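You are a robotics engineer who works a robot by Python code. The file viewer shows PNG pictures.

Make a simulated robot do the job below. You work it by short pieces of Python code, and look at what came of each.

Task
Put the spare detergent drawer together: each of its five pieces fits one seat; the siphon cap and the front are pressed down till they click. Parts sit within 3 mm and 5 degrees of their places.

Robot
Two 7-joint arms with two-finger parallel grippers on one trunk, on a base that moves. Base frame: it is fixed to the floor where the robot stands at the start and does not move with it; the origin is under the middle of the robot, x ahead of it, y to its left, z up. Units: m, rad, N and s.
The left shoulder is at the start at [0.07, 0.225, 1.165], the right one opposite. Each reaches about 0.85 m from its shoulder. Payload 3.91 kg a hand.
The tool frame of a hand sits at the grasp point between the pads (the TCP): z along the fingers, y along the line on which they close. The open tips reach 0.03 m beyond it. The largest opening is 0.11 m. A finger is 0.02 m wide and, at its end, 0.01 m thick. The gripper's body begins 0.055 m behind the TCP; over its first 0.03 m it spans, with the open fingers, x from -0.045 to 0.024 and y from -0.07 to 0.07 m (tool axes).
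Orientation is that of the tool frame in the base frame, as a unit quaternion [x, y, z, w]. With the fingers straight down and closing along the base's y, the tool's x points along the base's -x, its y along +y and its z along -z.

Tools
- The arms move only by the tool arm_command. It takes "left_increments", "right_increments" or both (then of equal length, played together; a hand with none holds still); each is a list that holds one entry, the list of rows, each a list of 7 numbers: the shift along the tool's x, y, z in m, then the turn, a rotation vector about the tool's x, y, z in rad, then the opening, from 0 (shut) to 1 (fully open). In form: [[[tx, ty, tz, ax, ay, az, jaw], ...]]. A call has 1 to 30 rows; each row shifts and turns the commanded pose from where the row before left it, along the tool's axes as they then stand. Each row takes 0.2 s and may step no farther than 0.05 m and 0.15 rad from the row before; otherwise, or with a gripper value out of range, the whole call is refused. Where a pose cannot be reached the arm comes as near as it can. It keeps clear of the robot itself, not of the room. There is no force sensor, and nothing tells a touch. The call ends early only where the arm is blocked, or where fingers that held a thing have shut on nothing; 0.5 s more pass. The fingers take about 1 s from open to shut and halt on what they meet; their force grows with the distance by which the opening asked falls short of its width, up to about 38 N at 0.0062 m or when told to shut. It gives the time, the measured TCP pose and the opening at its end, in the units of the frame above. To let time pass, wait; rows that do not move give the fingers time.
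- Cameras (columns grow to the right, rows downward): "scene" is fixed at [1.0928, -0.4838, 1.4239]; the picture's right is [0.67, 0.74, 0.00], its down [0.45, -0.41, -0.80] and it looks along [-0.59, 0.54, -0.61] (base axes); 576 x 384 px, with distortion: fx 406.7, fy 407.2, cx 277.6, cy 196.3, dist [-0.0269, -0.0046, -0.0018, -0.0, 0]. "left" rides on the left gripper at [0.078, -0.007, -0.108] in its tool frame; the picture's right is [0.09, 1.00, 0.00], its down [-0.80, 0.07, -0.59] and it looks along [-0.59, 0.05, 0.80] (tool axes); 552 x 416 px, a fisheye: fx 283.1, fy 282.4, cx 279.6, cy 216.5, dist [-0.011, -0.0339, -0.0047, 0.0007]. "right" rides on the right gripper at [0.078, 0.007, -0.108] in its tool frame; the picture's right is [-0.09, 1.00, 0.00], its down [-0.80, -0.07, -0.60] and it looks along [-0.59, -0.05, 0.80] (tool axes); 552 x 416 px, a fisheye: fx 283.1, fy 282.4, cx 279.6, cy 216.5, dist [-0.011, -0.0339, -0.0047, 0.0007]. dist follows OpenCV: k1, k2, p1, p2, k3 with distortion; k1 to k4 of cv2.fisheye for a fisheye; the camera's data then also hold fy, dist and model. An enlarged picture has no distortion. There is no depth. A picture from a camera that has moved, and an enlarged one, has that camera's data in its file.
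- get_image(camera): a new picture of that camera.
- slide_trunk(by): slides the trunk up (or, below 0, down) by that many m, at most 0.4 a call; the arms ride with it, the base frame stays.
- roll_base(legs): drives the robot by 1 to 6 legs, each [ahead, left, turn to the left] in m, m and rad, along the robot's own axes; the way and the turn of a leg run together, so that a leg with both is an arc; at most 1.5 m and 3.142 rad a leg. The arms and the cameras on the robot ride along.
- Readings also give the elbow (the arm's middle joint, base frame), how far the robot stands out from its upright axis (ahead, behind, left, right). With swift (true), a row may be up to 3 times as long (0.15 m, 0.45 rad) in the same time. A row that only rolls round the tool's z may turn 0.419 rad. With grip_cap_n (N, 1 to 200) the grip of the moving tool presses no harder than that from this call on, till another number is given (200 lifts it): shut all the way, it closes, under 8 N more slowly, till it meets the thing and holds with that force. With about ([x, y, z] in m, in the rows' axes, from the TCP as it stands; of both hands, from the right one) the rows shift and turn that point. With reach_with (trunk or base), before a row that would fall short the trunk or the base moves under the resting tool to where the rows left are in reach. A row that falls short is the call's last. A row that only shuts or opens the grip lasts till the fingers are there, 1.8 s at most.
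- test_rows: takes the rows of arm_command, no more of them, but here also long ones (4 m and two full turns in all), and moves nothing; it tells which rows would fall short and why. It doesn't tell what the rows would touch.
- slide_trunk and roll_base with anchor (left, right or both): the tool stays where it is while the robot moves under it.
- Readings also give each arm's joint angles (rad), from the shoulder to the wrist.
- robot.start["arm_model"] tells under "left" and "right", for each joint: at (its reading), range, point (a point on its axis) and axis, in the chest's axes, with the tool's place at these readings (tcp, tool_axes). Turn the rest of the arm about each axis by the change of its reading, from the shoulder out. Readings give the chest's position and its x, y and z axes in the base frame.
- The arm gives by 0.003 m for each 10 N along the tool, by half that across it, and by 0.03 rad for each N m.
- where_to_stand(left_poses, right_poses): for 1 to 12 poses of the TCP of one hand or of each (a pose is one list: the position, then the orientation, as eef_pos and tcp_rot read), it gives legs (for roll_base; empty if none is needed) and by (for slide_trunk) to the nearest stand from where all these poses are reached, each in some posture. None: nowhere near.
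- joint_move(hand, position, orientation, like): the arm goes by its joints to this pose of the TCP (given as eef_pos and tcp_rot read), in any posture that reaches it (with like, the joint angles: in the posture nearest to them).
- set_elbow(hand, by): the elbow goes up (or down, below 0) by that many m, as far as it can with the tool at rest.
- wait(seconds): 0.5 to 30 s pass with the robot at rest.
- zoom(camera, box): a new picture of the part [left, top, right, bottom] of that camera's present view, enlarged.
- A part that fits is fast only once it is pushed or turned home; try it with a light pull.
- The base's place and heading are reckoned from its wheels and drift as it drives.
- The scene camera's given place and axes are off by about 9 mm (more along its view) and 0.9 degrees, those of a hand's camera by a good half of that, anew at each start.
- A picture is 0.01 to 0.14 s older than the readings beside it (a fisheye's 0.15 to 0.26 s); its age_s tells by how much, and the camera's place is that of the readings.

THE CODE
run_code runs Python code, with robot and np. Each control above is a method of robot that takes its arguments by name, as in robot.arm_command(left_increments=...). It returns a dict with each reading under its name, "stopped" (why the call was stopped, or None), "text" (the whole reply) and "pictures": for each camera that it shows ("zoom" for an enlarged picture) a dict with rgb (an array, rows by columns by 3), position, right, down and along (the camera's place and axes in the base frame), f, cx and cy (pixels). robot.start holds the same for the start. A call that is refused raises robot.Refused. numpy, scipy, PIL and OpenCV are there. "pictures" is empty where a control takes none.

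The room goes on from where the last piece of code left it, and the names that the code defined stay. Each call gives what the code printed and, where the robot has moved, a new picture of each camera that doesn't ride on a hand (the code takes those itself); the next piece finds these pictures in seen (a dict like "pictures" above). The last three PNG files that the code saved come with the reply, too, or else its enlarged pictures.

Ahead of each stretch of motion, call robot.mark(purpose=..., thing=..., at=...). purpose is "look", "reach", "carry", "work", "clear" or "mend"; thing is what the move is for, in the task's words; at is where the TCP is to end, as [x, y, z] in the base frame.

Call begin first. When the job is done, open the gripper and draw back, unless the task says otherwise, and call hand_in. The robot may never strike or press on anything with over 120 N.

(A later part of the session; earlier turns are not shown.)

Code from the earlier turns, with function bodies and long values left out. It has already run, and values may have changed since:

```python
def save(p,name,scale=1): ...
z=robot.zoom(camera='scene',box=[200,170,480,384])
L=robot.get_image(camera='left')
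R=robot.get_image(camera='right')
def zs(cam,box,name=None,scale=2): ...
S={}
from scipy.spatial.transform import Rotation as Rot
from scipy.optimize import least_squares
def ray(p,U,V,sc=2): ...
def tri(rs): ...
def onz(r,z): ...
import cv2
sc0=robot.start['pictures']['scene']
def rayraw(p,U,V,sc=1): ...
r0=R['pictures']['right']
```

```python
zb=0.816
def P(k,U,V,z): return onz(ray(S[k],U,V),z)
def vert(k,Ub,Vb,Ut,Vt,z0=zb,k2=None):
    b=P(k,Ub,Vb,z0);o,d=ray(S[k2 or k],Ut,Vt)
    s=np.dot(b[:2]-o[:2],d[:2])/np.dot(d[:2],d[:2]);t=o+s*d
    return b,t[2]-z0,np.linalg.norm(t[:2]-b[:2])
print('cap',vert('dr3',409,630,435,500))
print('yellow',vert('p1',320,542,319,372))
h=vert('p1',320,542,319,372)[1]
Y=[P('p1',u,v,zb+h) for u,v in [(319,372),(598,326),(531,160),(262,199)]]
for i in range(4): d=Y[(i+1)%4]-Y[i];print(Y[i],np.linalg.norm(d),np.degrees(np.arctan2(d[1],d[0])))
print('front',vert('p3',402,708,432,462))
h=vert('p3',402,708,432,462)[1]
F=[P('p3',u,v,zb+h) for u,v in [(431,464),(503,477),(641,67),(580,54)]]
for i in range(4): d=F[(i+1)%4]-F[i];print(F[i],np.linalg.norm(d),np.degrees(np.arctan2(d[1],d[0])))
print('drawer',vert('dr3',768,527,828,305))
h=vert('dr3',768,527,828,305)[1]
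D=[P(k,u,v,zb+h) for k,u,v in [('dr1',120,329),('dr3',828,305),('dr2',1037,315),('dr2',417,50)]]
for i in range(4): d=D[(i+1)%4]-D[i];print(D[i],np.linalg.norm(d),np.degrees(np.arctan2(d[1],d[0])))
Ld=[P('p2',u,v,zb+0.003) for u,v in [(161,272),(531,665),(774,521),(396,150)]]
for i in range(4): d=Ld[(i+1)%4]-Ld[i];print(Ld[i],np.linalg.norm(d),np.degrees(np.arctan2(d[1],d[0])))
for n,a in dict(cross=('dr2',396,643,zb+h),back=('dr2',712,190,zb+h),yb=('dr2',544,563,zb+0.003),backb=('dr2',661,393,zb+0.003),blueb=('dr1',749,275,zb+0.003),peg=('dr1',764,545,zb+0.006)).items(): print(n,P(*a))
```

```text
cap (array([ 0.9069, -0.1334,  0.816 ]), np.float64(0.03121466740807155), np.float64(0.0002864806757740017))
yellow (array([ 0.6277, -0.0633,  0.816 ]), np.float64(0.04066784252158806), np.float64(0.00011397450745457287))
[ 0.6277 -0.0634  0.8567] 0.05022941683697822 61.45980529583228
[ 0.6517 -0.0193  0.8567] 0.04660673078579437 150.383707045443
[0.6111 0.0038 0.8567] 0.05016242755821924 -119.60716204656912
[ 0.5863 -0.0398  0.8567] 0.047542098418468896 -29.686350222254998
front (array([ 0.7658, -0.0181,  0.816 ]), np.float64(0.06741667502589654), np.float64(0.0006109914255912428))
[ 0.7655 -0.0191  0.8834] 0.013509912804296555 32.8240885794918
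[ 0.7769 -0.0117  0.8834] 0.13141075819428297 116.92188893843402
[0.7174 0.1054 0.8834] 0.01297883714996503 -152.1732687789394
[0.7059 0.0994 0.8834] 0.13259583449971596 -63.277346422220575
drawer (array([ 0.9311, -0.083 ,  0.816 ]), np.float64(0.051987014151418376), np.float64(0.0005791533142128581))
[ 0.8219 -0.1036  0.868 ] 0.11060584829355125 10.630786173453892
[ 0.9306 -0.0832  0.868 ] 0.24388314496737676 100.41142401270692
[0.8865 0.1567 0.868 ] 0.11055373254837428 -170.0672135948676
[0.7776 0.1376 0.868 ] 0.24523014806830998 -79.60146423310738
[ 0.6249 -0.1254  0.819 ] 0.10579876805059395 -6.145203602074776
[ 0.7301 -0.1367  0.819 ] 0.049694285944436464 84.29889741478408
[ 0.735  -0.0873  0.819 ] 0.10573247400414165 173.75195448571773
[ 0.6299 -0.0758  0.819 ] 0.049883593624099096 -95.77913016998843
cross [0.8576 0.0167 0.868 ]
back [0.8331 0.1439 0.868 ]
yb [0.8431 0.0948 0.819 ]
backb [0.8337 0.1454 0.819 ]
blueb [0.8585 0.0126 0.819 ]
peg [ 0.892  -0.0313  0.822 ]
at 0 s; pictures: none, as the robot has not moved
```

```python
AM=robot.start['arm_model']['right']
q0=np.array(AM['at']);RNG=np.array(AM['range']);PT=np.array(AM['point']);AX=np.array(AM['axis']);AX=AX/np.linalg.norm(AX,axis=1)[:,None]
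T0=np.array(AM['tcp']);R0=np.array(AM['tool_axes']).T
def fk(q):
    Rm=np.eye(3);t=np.zeros(3);pts=[]
    for i in range(7):
        pts.append(Rm@PT[i]+t)
        Ri=Rot.from_rotvec(AX[i]*(q[i]-q0[i])).as_matrix()
        t=t+Rm@(PT[i]-Ri@PT[i]);Rm=Rm@Ri
    return Rm@T0+t,Rm@R0,pts
def Rpsi(psi):
    a=np.radians(psi);x=np.array([np.cos(a),np.sin(a),0]);zz=np.array([0,0,-1.])
    return np.array([x,np.cross(zz,x),zz]).T
def ik(p,Rm,qi):
    mid=RNG.mean(1);half=(RNG[:,1]-RNG[:,0])/2
    def f(q):
        pp,RR,_=fk(q)
        return np.r_[(pp-p)*100,Rot.from_matrix(RR@Rm.T).as_rotvec()*20,0.05*((q-mid)/half)**3]
    r=least_squares(f,np.clip(qi,RNG[:,0]+1e-3,RNG[:,1]-1e-3),bounds=(RNG[:,0],RNG[:,1]))
    return r.x,np.linalg.norm(r.fun[:3])*10
a0=np.radians(10.5);nn=np.array([np.cos(a0),np.sin(a0),0]);tt=np.array([-np.sin(a0),np.cos(a0),0])
targets=[('div',[0.69,-0.04,0.89],190.5),('divs',[0.82,0.08,0.89],190.5),('yel',[0.62,-0.03,0.89],241),('yels',[0.863,0.125,0.89],190.5),('cap',[0.907,-0.135,0.86],190.5),('peg',[0.892,-0.03,0.87],190.5),('lid',[0.68,-0.106,0.855],174),('lids',[0.892,-0.035,0.90],280.5),('fr',[0.74,0.043,0.89],297),('frs',[0.88,-0.115,0.95],370.5),('frs',[0.88,-0.115,0.89],370.5)]
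def evalstand(n,t,hd,zc):
    c=nn*n+tt*t+[0,0,zc];Rc=Rot.from_euler('z',hd,degrees=True).as_matrix()
    q=q0.copy();print('stand',c,hd);lp=190.5
    for nm,p,psi in targets:
        q[6]-=np.radians(psi-lp);lp=psi
        q,e=ik(Rc.T@(np.array(p)-c),Rc.T@Rpsi(psi),q)
        print(nm,q.round(2),round(e,2),'elbow',(Rc@fk(q)[2][3]+c).round(2))
evalstand(0.14,0.0,55,1.165)
evalstand(0.14,0.0,55,1.25)
evalstand(0.14,-0.1,70,1.165)
print(robot.where_to_stand(right_poses=[list(p)+list(Rot.from_matrix(Rpsi(psi)).as_quat()) for _,p,psi in targets])['text'])
```

```text
stand [0.1377 0.0255 1.165 ] 55
div [ 0.5   2.1  -0.92  2.14 -1.04  0.21  2.61] 0.0 elbow [ 0.55 -0.25  1.29]
divs [ 1.91  1.33 -2.04  1.4  -1.45  0.1   2.4 ] 0.0 elbow [ 0.64 -0.14  1.19]
yel [ 0.58  2.16 -0.97  2.39 -1.02  0.13  1.89] 0.0 elbow [ 0.53 -0.26  1.3 ]
yels [ 1.86  1.08 -2.13  1.08 -1.37  0.26  2.34] 0.0 elbow [ 0.66 -0.07  1.2 ]
cap [ 1.48  1.49 -1.66  0.82 -1.44  0.12  1.68] 0.0 elbow [ 0.63 -0.19  1.16]
peg [ 1.73  1.4  -1.9   1.02 -1.44  0.11  1.98] 0.0 elbow [ 0.64 -0.16  1.17]
lid [ 0.79  2.15 -1.34  2.12 -0.99  0.12  2.69] 0.0 elbow [ 0.51 -0.28  1.27]
lids [ 2.1   1.39 -2.27  1.05 -1.47  0.17  0.41] 0.0 elbow [ 0.64 -0.16  1.19]
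fr [ 2.45  1.51 -2.57  1.76 -1.47  0.03  0.72] 17.63 elbow [ 0.62 -0.2   1.18]
frs [ 2.3   1.36 -2.57  0.81 -1.47  0.31 -1.39] 49.75 elbow [ 0.64 -0.16  1.2 ]
frs [ 2.37  1.5  -2.57  0.97 -1.47  0.16 -1.34] 14.44 elbow [ 0.62 -0.19  1.18]
stand [0.1377 0.0255 1.25  ] 55
div [ 0.52  1.9  -1.12  2.03 -0.94  0.02  2.56] 0.0 elbow [ 0.58 -0.24  1.32]
divs [ 1.46  1.3  -1.77  1.32 -1.28  0.04  2.38] 0.0 elbow [ 0.65 -0.13  1.24]
yel [ 0.41  1.97 -1.09  2.27 -0.85 -0.09  1.84] 0.0 elbow [ 0.57 -0.24  1.34]
yels [ 1.52  1.06 -1.88  0.98 -1.26  0.17  2.3 ] 0.0 elbow [ 0.66 -0.06  1.24]
cap [ 1.14  1.4  -1.63  0.75 -1.18  0.29  1.76] 0.0 elbow [ 0.64 -0.16  1.22]
peg [ 1.31  1.33 -1.7   0.94 -1.23  0.17  1.99] 0.0 elbow [ 0.64 -0.14  1.23]
lid [ 0.82  1.96 -1.58  1.99 -0.82 -0.02  2.66] 0.0 elbow [ 0.55 -0.27  1.32]
lids [ 1.46  1.37 -1.78  0.99 -1.29  0.16  0.41] 0.0 elbow [ 0.64 -0.15  1.24]
fr [ 0.9   1.55 -1.21  1.74 -1.27 -0.07  0.67] 0.0 elbow [ 0.62 -0.2   1.24]
frs [-0.32  1.98 -0.5   1.28 -0.84  0.59 -0.89] 0.0 elbow [ 0.62 -0.17  1.35]
frs [-0.57  1.86 -0.28  1.2  -0.8   0.52 -0.91] 0.0 elbow [ 0.63 -0.17  1.31]
stand [ 0.1559 -0.0728  1.165 ] 70
div [ 0.76  2.2  -1.18  2.23 -1.06  0.17  2.78] 0.0 elbow [ 0.59 -0.27  1.29]
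divs [-0.25  1.96 -0.23  1.58 -1.08  0.37  2.71] 0.0 elbow [ 0.67 -0.14  1.27]
yel [ 0.74  2.24 -1.14  2.47 -1.04  0.09  2.09] 0.0 elbow [ 0.58 -0.28  1.3 ]
yels [ 1.87  1.32 -2.03  1.14 -1.45  0.14  2.42] 0.0 elbow [ 0.69 -0.1   1.18]
cap [ 0.36  1.94 -1.14  1.28 -0.92  0.53  2.23] 0.0 elbow [ 0.65 -0.21  1.25]
peg [ 0.    1.91 -0.66  1.35 -1.    0.47  2.41] 0.0 elbow [ 0.66 -0.17  1.26]
lid [ 0.95  2.32 -1.53  2.24 -0.99  0.06  2.85] 0.0 elbow [ 0.56 -0.31  1.28]
lids [-0.06  2.06 -0.71  1.42 -0.86  0.59  0.94] 0.0 elbow [ 0.65 -0.16  1.29]
fr [ 0.14  2.09 -0.64  1.98 -0.95  0.3   1.05] 0.0 elbow [ 0.64 -0.18  1.31]
frs [ 0.26  2.21 -1.02  1.5  -0.91  0.65 -0.79] 0.0 elbow [ 0.61 -0.21  1.33]
frs [ 0.25  2.1  -1.09  1.49 -0.81  0.56 -0.74] 0.0 elbow [ 0.63 -0.2   1.3 ]
legs: [[0.15, 0.0, 0.0], [0.0, 0.0, 1.047]]
by: 0.0
at 0 s; pictures: scene
```

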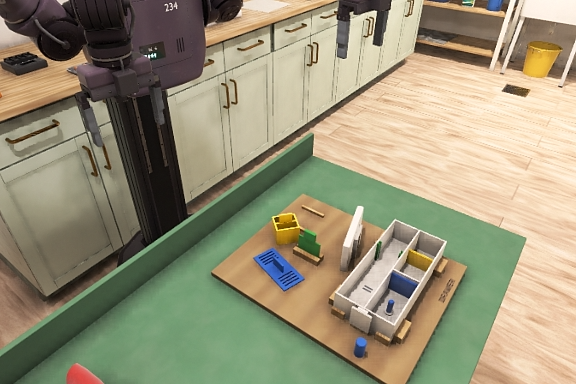

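```python
th=np.radians(60);V=np.array([[np.sin(th),-(1-np.cos(th))],[1-np.cos(th),np.sin(th)]])/th
al=np.linalg.solve(V,[0.145,-0.02]);print(al)
robot.mark(purpose='reach',thing='yellow cup piece of the drawer',at=[0.62,-0.03,0.89])
r=robot.roll_base(legs=[[float(al[0]),float(al[1]),float(th)]])
print(r['text'])
```

```text
[ 0.121  -0.0941]
t: 3.2
left_eef_pos: [0.2195, 0.5823, 1.1659]
left_tcp_rot: [-0.502, 0.865, 0.0, -0.001]
left_opening: 0.11
left_joint angles: [2.498, 0.225, -2.55, 1.155, -1.464, 1.061, 2.084]
left_elbow: [0.0234, 0.3465, 1.3922]
right_eef_pos: [0.5552, 0.2231, 1.0865]
right_tcp_rot: [-0.502, 0.865, 0.0, -0.001]
right_opening: 0.11
right_joint angles: [-0.283, 2.506, 0.571, 2.053, -1.133, 0.801, 2.656]
right_elbow: [0.5591, -0.0843, 1.398]
trunk travel left (down, up): [-0.66, 0.28]
robot x, y, heading: [0.1428, -0.0172, 1.051]
stands out: [0.613, 0.265, 0.357, 0.472]
chest position: [0.1438, -0.0161, 1.1653]
chest axes: [[0.4972, 0.8676, -0.0035], [-0.8676, 0.4972, 0.0004], [0.002, 0.0028, 1.0]]
at 3 s; pictures: scene
```

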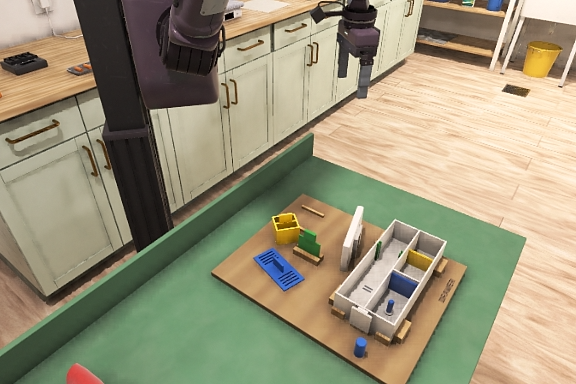

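```python
last=r
def pose(r): return np.array(r['right_eef_pos']),Rot.from_quat(r['right_tcp_rot']).as_matrix()
def zs(cam,box,name=None,scale=2):
    rr=robot.zoom(camera=cam,box=[int(round(b)) for b in box]);z=rr['pictures']['zoom']
    z['cam']=cam;z['tcp']=pose(last)
    if name: save(z,name,scale)
    return z
for k in S: S[k].setdefault('cam','scene' if k[0] not in 'lr' else k[0]+'old')
g=robot.get_image(camera='right');print(g.keys());print(g['text'])
print(r['right_eef_pos'],r['right_tcp_rot'])
R1=g['pictures']['right'];print({a:(v.tolist() if hasattr(v,'tolist') else v) for a,v in R1.items() if a!='rgb'})
save(R1,'a.png',2)
S['g1']=zs('scene',[305,40,401,104],'b.png')
```

```text
dict_keys(['stopped', 'text', 'taken', 'pictures'])
taken
[0.5552, 0.2231, 1.0865] [-0.502, 0.865, 0.0, -0.001]
{'position': [0.5095, 0.1589, 1.1933], 'right': [-0.8206, 0.5714, 0.0017], 'down': [0.4606, 0.6599, 0.5937], 'along': [0.3381, 0.4879, -0.8047], 'f': 283.1, 'cx': 279.6, 'cy': 216.5, 'fy': 282.4, 'dist': [-0.011, -0.0339, -0.0047, 0.0007], 'model': 'fisheye', 'age_s': 0.187}
at 3 s; pictures: a.png, b.png
```

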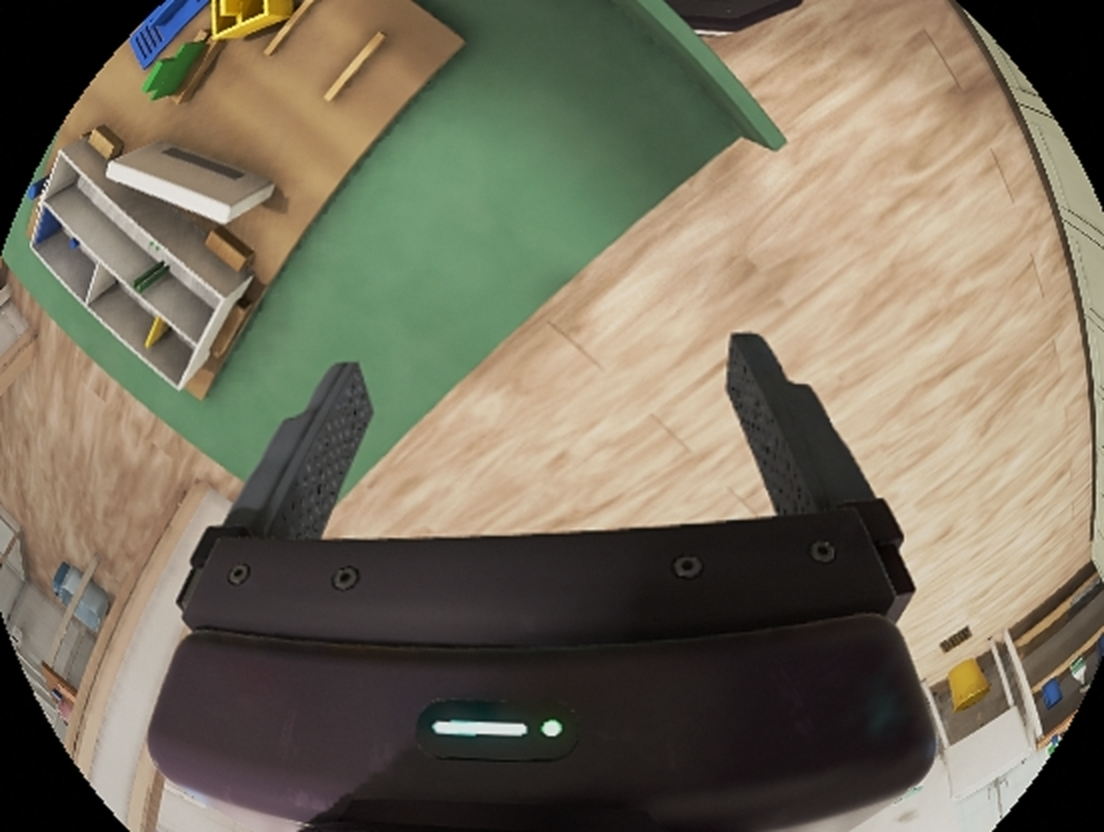

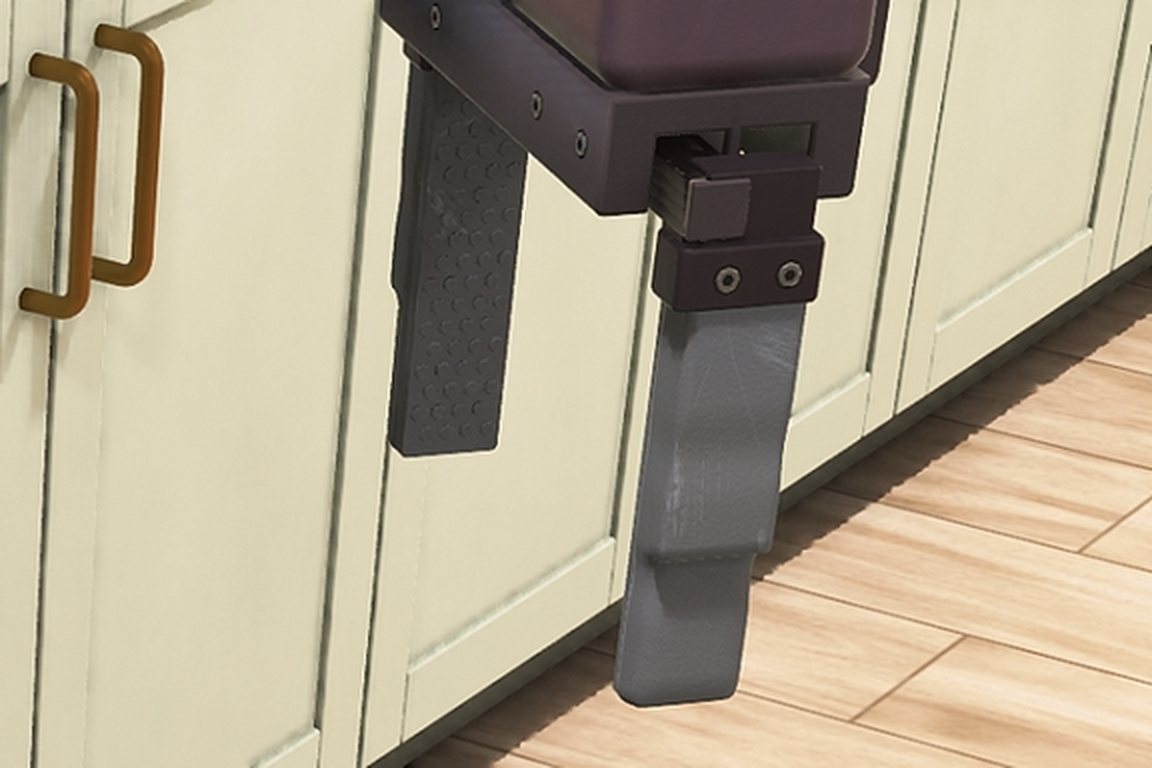

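```python
def Rc(p):
    M=np.array([p['right'],p['down'],p['along']]).T
    u,_,vt=np.linalg.svd(M);return u@vt
def projraw(p,X):
    X=np.atleast_2d(X);c=(X-p['position'])@Rc(p)
    K=np.array([[p['f'],0,p['cx']],[0,p.get('fy',p['f']),p['cy']],[0,0,1.]])
    if p.get('model')=='fisheye': return cv2.fisheye.projectPoints(c[None].copy(),np.zeros(3),np.zeros(3),K,np.array(p['dist'],float))[0][0]
    return cv2.projectPoints(c.copy(),np.zeros(3),np.zeros(3),K,np.array(p.get('dist',np.zeros(5)),float))[0][:,0]
S['h1a']=zs('right',[55,100,155,200],'a.png')
S['h1b']=zs('right',[10,65,100,155],'b.png')
S['h1c']=zs('right',[125,0,245,70],'c.png')
for k in ['h1a','h1b','h1c']: print({a:v for a,v in S[k].items() if a in('f','cx','cy')})
```

```text
{'f': 773.6, 'cx': 918.3, 'cy': 538.8}
{'f': 293.2, 'cx': 628.7, 'cy': 628.7}
{'f': 743.6, 'cx': 653.3, 'cy': 949.8}
at 3 s; pictures: a.png, b.png, c.png
```

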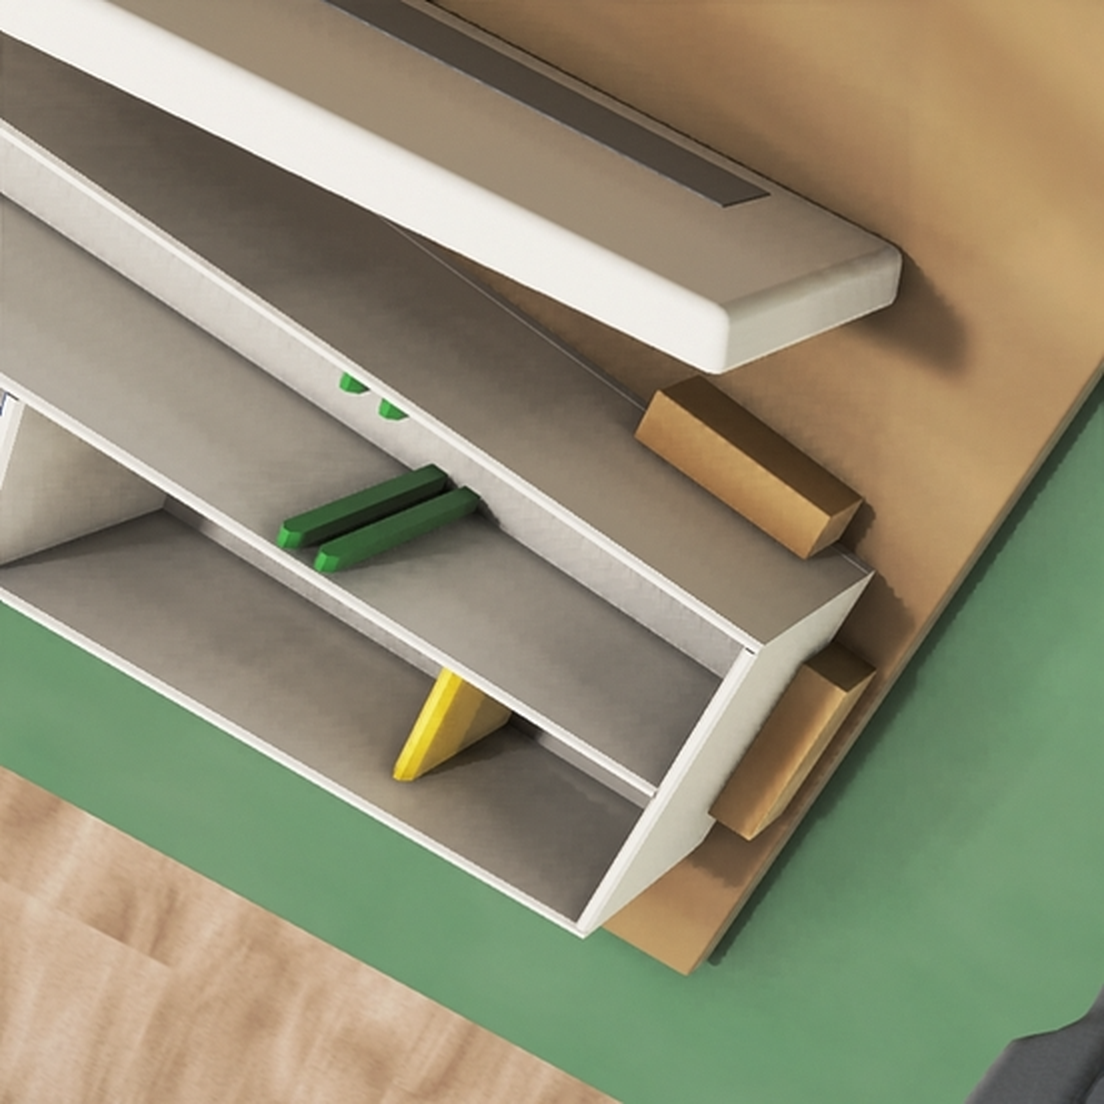

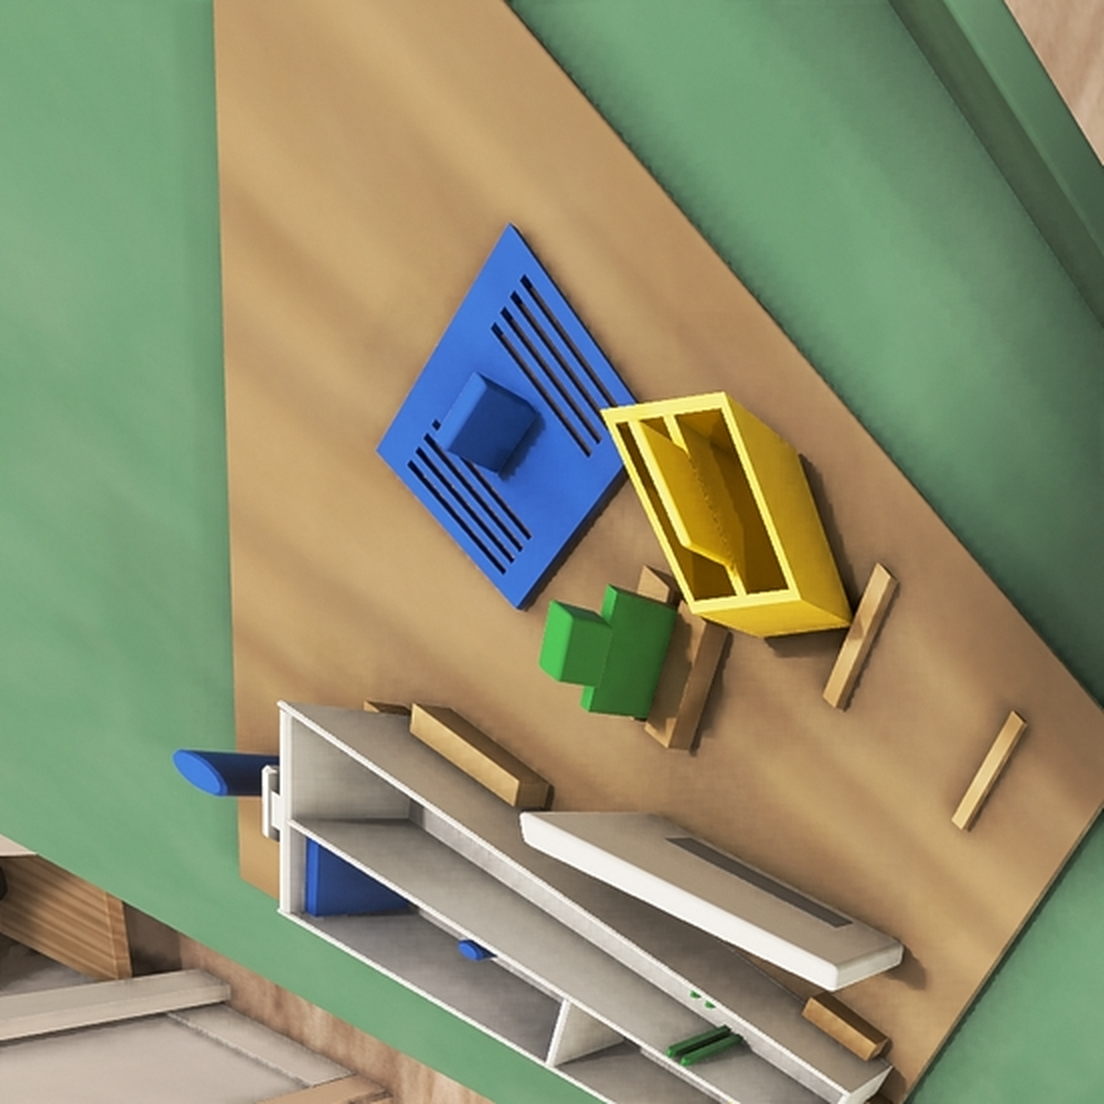

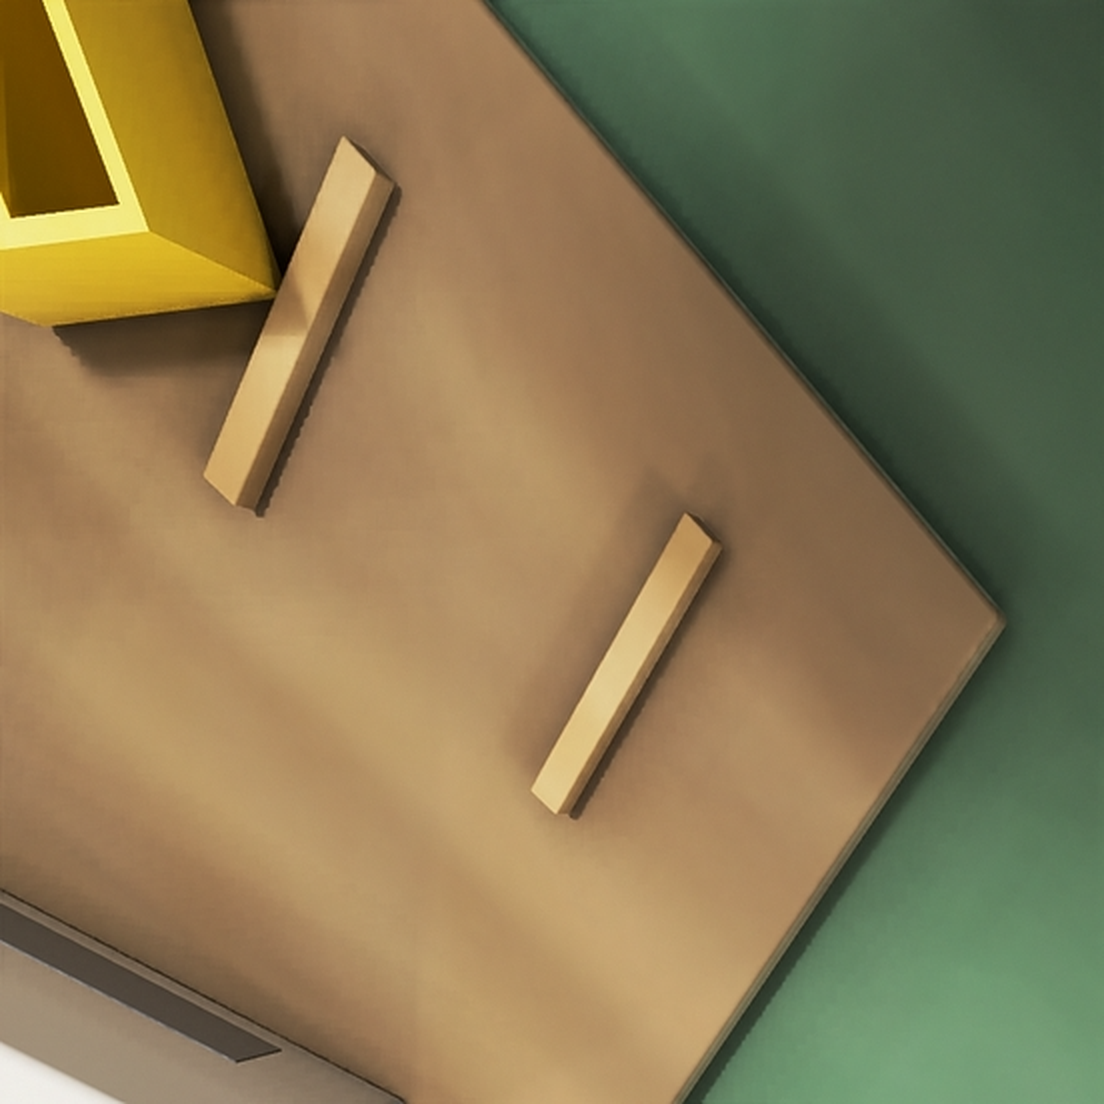

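```python
from scipy.spatial.transform import Slerp
cmd={'p':pose(last)[0].copy(),'R':pose(last)[1].copy(),'jaw':1.0}
def mkrows(ps,Rs,js):
    p,Rm=cmd['p'],cmd['R'];rows=[]
    for pn,Rn,j in zip(ps,Rs,js):
        rows.append([float(x) for x in np.r_[Rm.T@(pn-p),Rot.from_matrix(Rm.T@Rn).as_rotvec(),j]]);p,Rm=pn,Rn
    return rows
def plan(pts,Rn=None,jaw=None,v=0.16,n=None,rad=0.03,rspan=(0,1),jspan=(0,1)):
    W=[cmd['p']]+[np.array(p,float) for p in pts]
    path=[W[0]]
    for i in range(1,len(W)-1):
        a,b,c=W[i-1],W[i],W[i+1]
        ra=min(rad,np.linalg.norm(a-b)*0.5);rc=min(rad,np.linalg.norm(c-b)*0.5)
        A=b+(a-b)/np.linalg.norm(a-b)*ra;C=b+(c-b)/np.linalg.norm(c-b)*rc
        for s in np.linspace(0,1,12): path.append((1-s)**2*A+2*s*(1-s)*b+s*s*C)
    path.append(W[-1]);path=np.array(path)
    sl=np.r_[0,np.cumsum(np.linalg.norm(np.diff(path,axis=0),axis=1)+1e-12)]
    Rn=cmd['R'] if Rn is None else Rn
    ang=Rot.from_matrix(cmd['R'].T@Rn).magnitude()
    jaw=cmd['jaw'] if jaw is None else jaw
    N=n or max(2,int(np.ceil(sl[-1]/(v*0.2))))
    while True:
        u=np.arange(1,N+1)/N;s=0.35*u+0.65*(3*u**2-2*u**3)
        ps=np.array([np.interp(s*sl[-1],sl,path[:,k]) for k in range(3)]).T
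        sr=np.clip((u-rspan[0])/(rspan[1]-rspan[0]),0,1);sr=0.6*sr+0.4*(3*sr**2-2*sr**3)
        Rs=Slerp([0,1],Rot.from_matrix([cmd['R'],Rn]))(np.clip(sr,0,1)).as_matrix()
        js=cmd['jaw']+(jaw-cmd['jaw'])*np.clip((u-jspan[0])/(jspan[1]-jspan[0]),0,1)
        rows=mkrows(ps,Rs,js);A=np.array(rows)
        if np.linalg.norm(A[:,:3],axis=1).max()<0.049 and np.linalg.norm(A[:,3:6],axis=1).max()<0.148: break
        N+=1
    return rows,ps[-1],Rn,jaw
LOG=[]
def psi_of(Rm): return np.degrees(np.arctan2(Rm[1,0],Rm[0,0]))%360
def run(pl,**kw):
    global last
    rows,p,Rn,jaw=pl
    last=robot.arm_command(right_increments=[rows],**kw)
    cmd.update(p=np.array(p),R=Rn,jaw=jaw)
    mp,mR=pose(last);LOG.append((dict(cmd),{k:v for k,v in last.items() if k!='pictures'}))
    print('rows',len(rows),'t',last['t'],'stopped',last['stopped'],'pos',mp,'err mm',(1000*(mp-p)).round(1),'rot err deg',np.degrees(Rot.from_matrix(mR@Rn.T).as_rotvec()).round(2),'open',last['right_opening'],'\n q',last['right_joint angles'],'chest',last['chest position'],'base',last['robot x, y, heading'])
    if last['stopped']: print(last['text'])
    return last
def go(*a,test=True,cap=None,**k):
    pl=plan(*a,**k)
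    return run(pl,**({'grip_cap_n':cap} if cap else {}))
pl=plan([[0.62,-0.035,0.955]],Rpsi(240.5),0.04/0.11,jspan=(0.1,0.7))
print(robot.test_rows(right_increments=[pl[0]])['text'])
robot.mark(purpose='reach',thing='yellow cup piece of the drawer',at=[0.62,-0.035,0.89])
run(pl)
g=robot.get_image(camera='right');R2=g['pictures']['right'];save(R2,'a.png',2)
```

```text
every row is in reach
rows 10 t 6.4 stopped None pos [ 0.6181 -0.0361  0.9539] err mm [-1.9 -1.1 -1.1] rot err deg [-0.04 -0.16 -0.09] open 0.0402 
 q [0.703, 2.346, -0.843, 2.484, -1.119, 0.349, 2.005] chest [0.143, -0.0188, 1.1646] base [0.1428, -0.0172, 1.051]
at 6 s; pictures: scene, a.png
```

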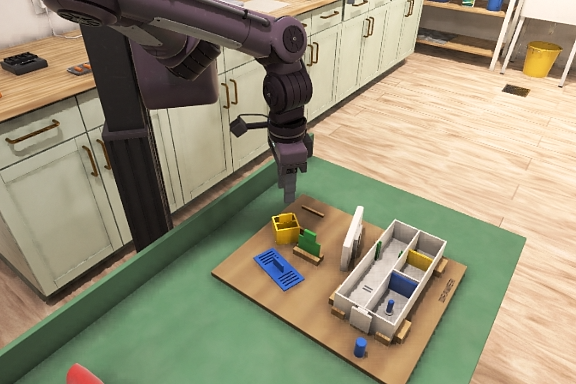

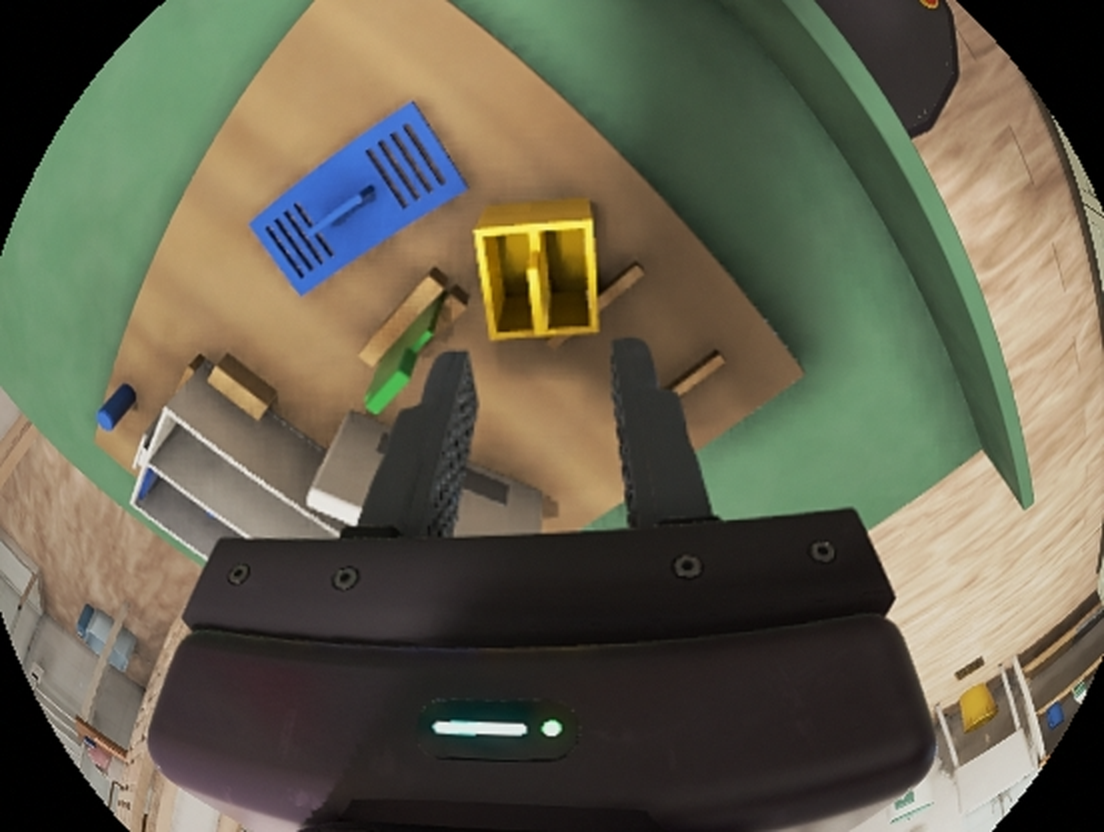

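```python
S['h2a']=zs('right',[215,90,335,210],'a.png')
S['h2b']=zs('right',[125,50,240,165],'b.png')
S['g2']=zs('scene',[235,140,349,216],'c.png')
```

```text
at 6 s; pictures: a.png, b.png, c.png
```

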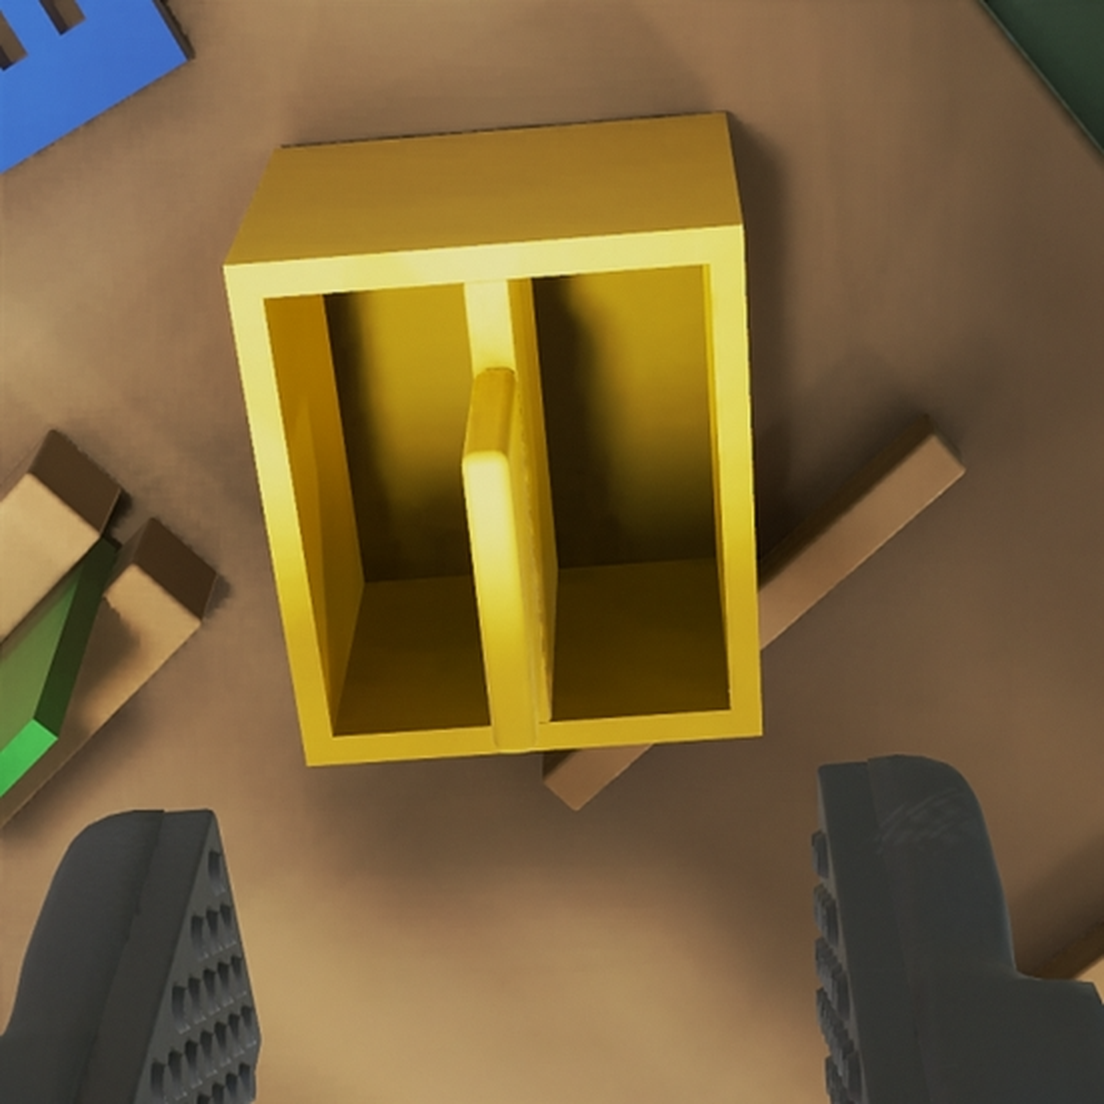

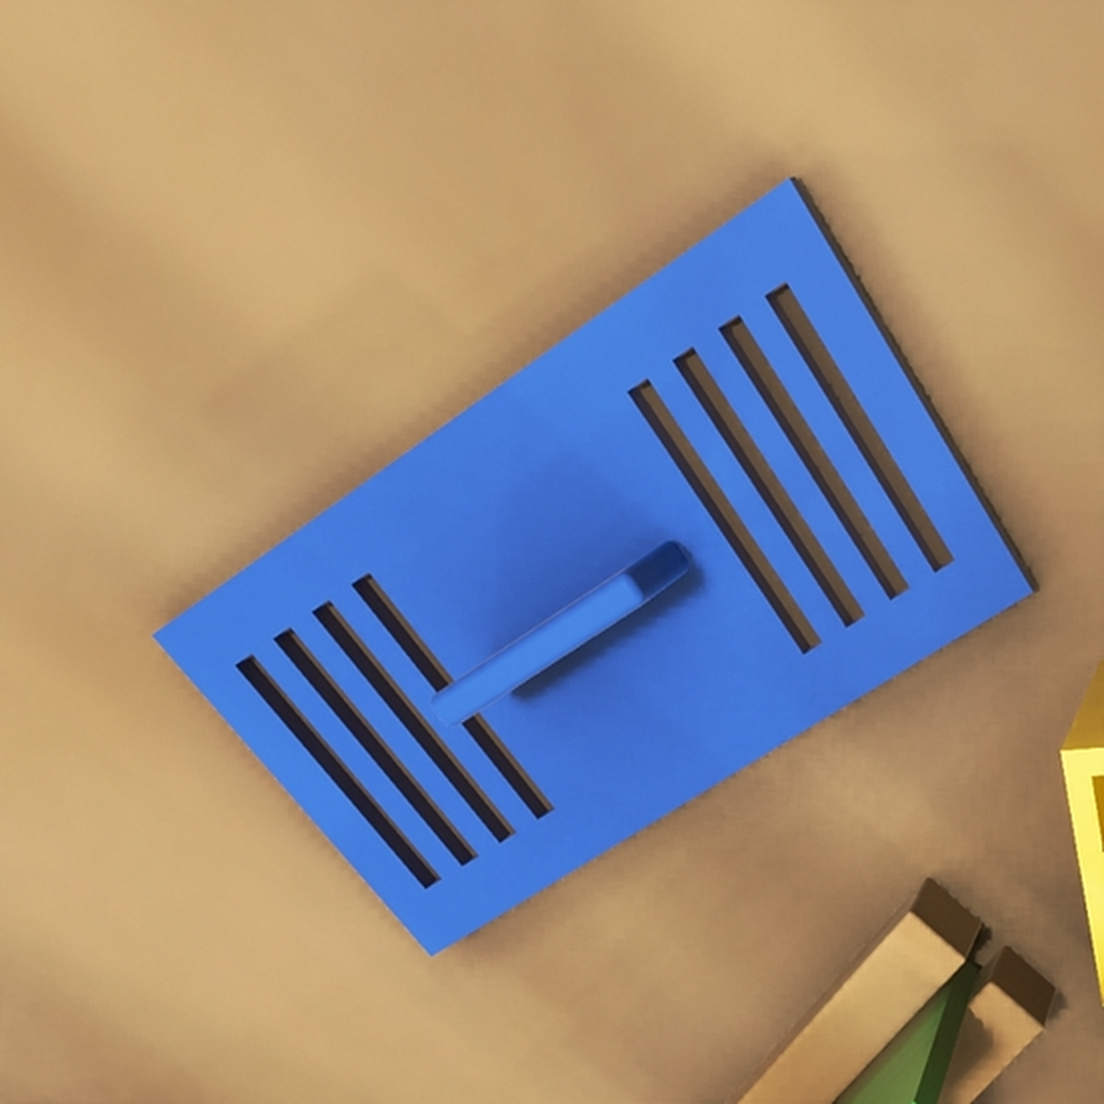

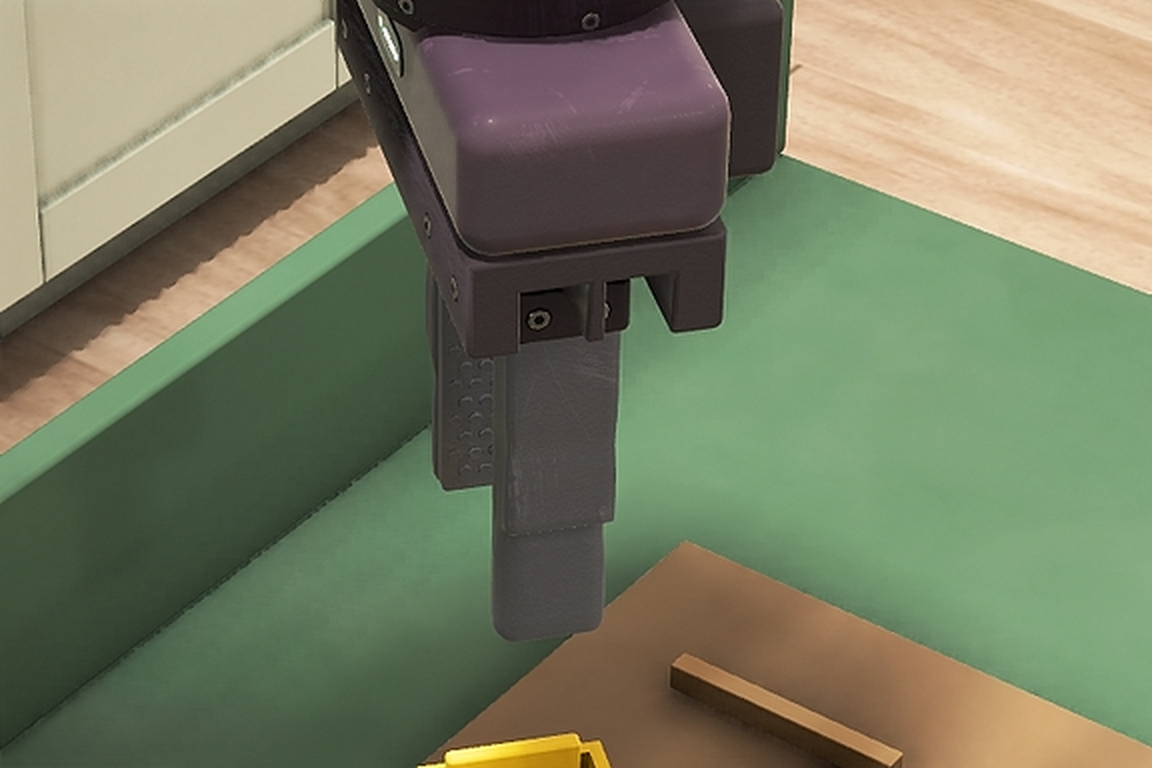

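```python
S['h2c']=zs('right',[45,170,150,275],'a.png')
S['h2d']=zs('right',[295,110,410,225],'b.png')
S['b1']=zs('scene',[275,180,371,244],'c.png')
```

```text
at 6 s; pictures: a.png, b.png, c.png
```

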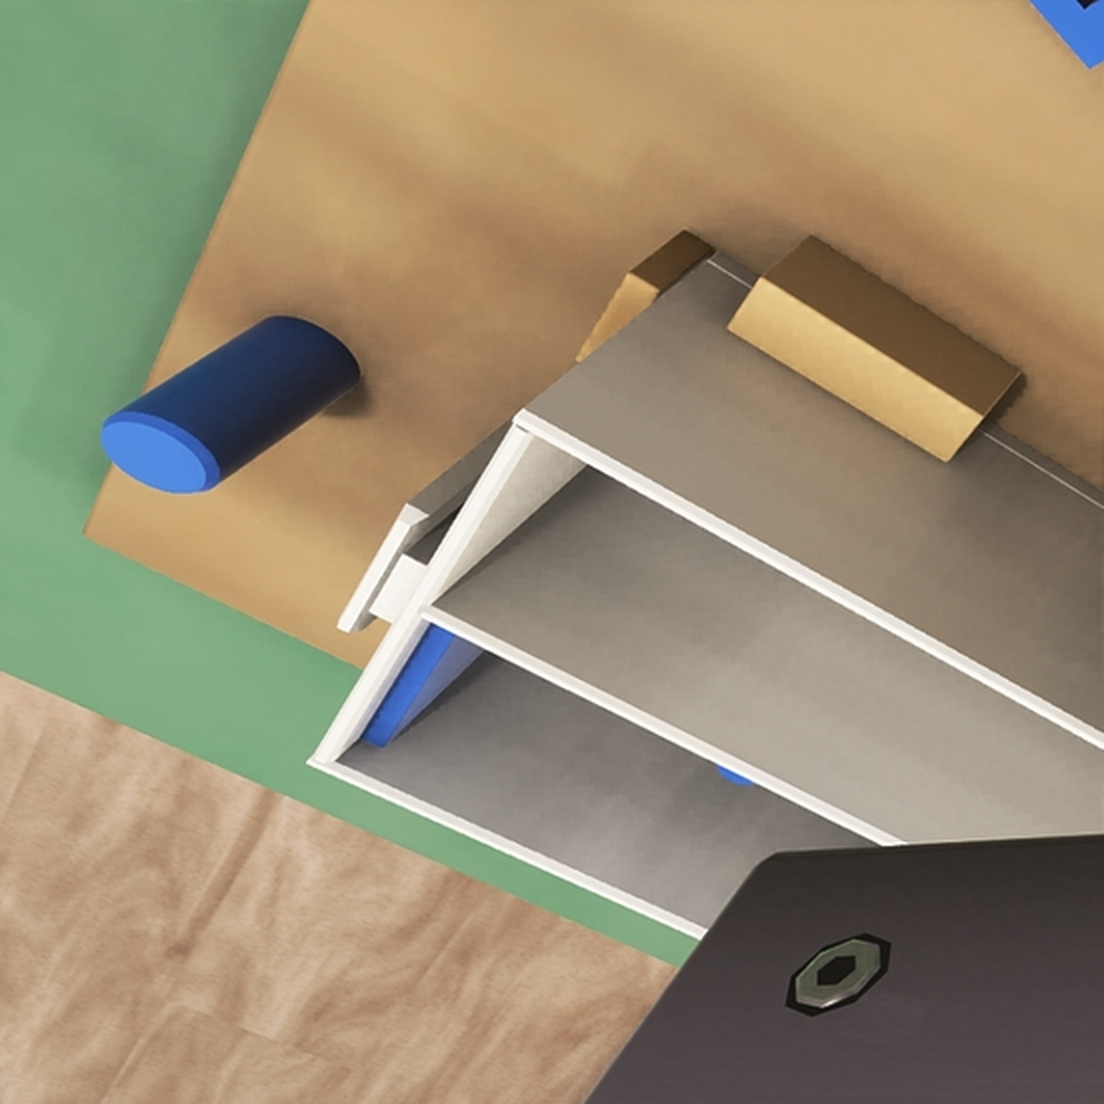

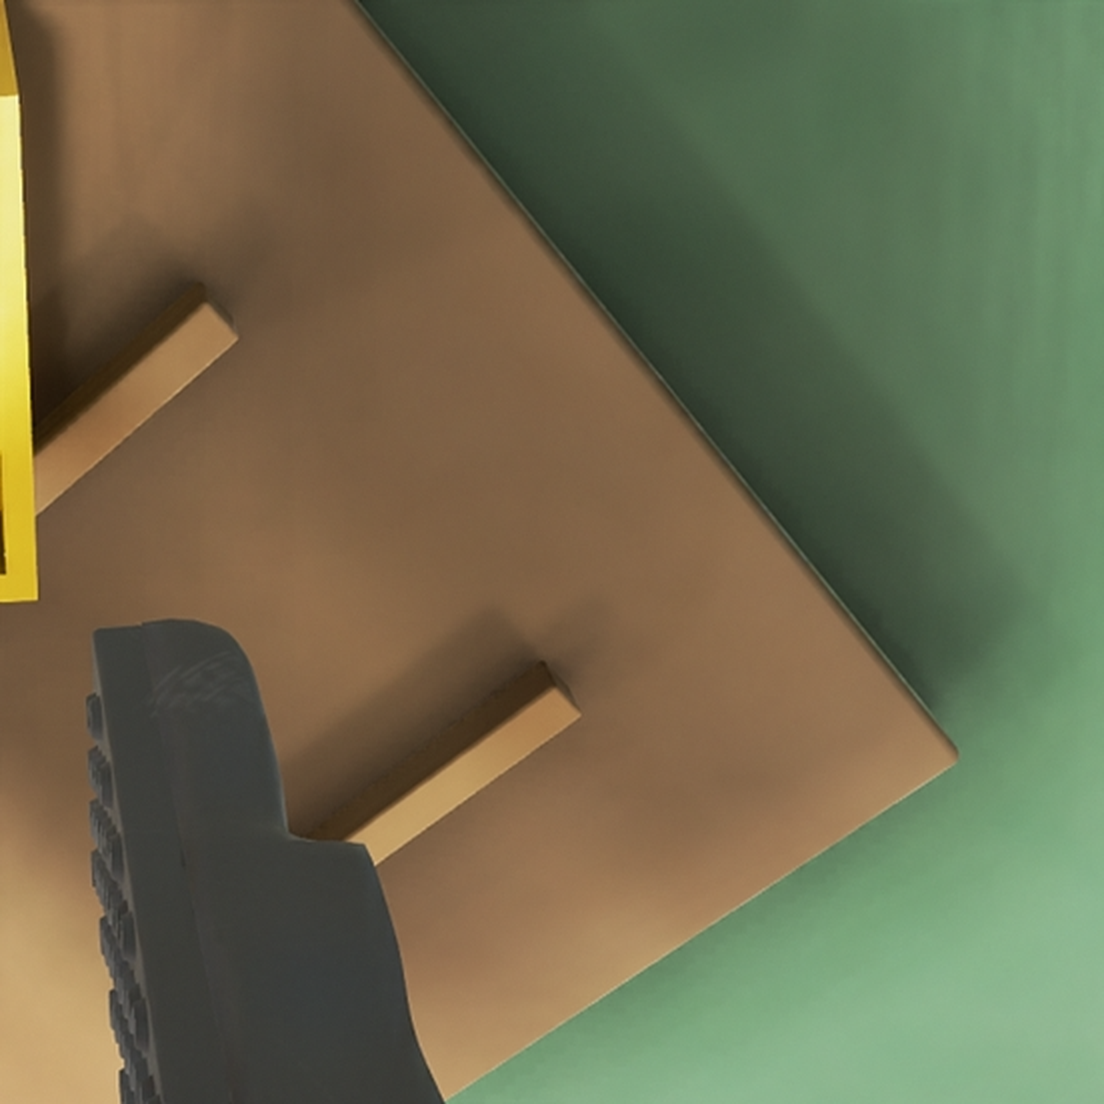

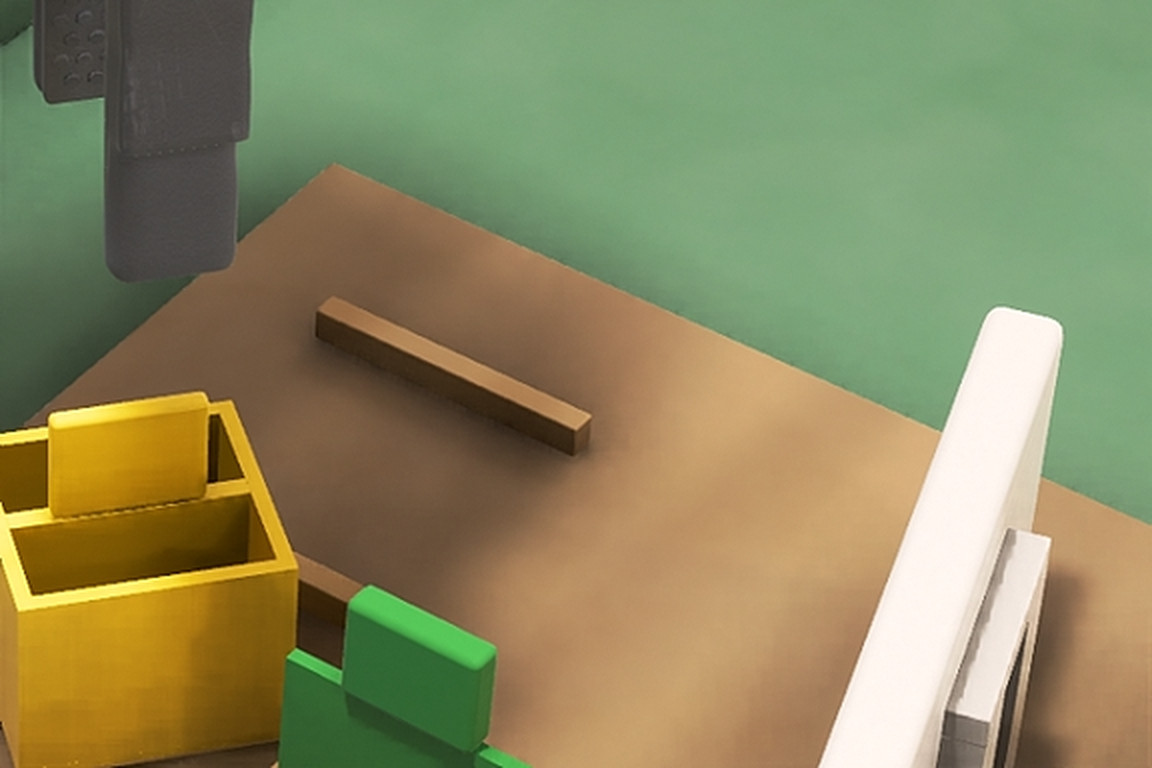

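```python
S['h2e']=zs('right',[95,235,195,335],'a.png')
S['h2f']=zs('right',[330,220,450,340],'b.png')
S['b2']=zs('scene',[400,235,496,299],'c.png')
```

```text
at 6 s; pictures: a.png, b.png, c.png
```

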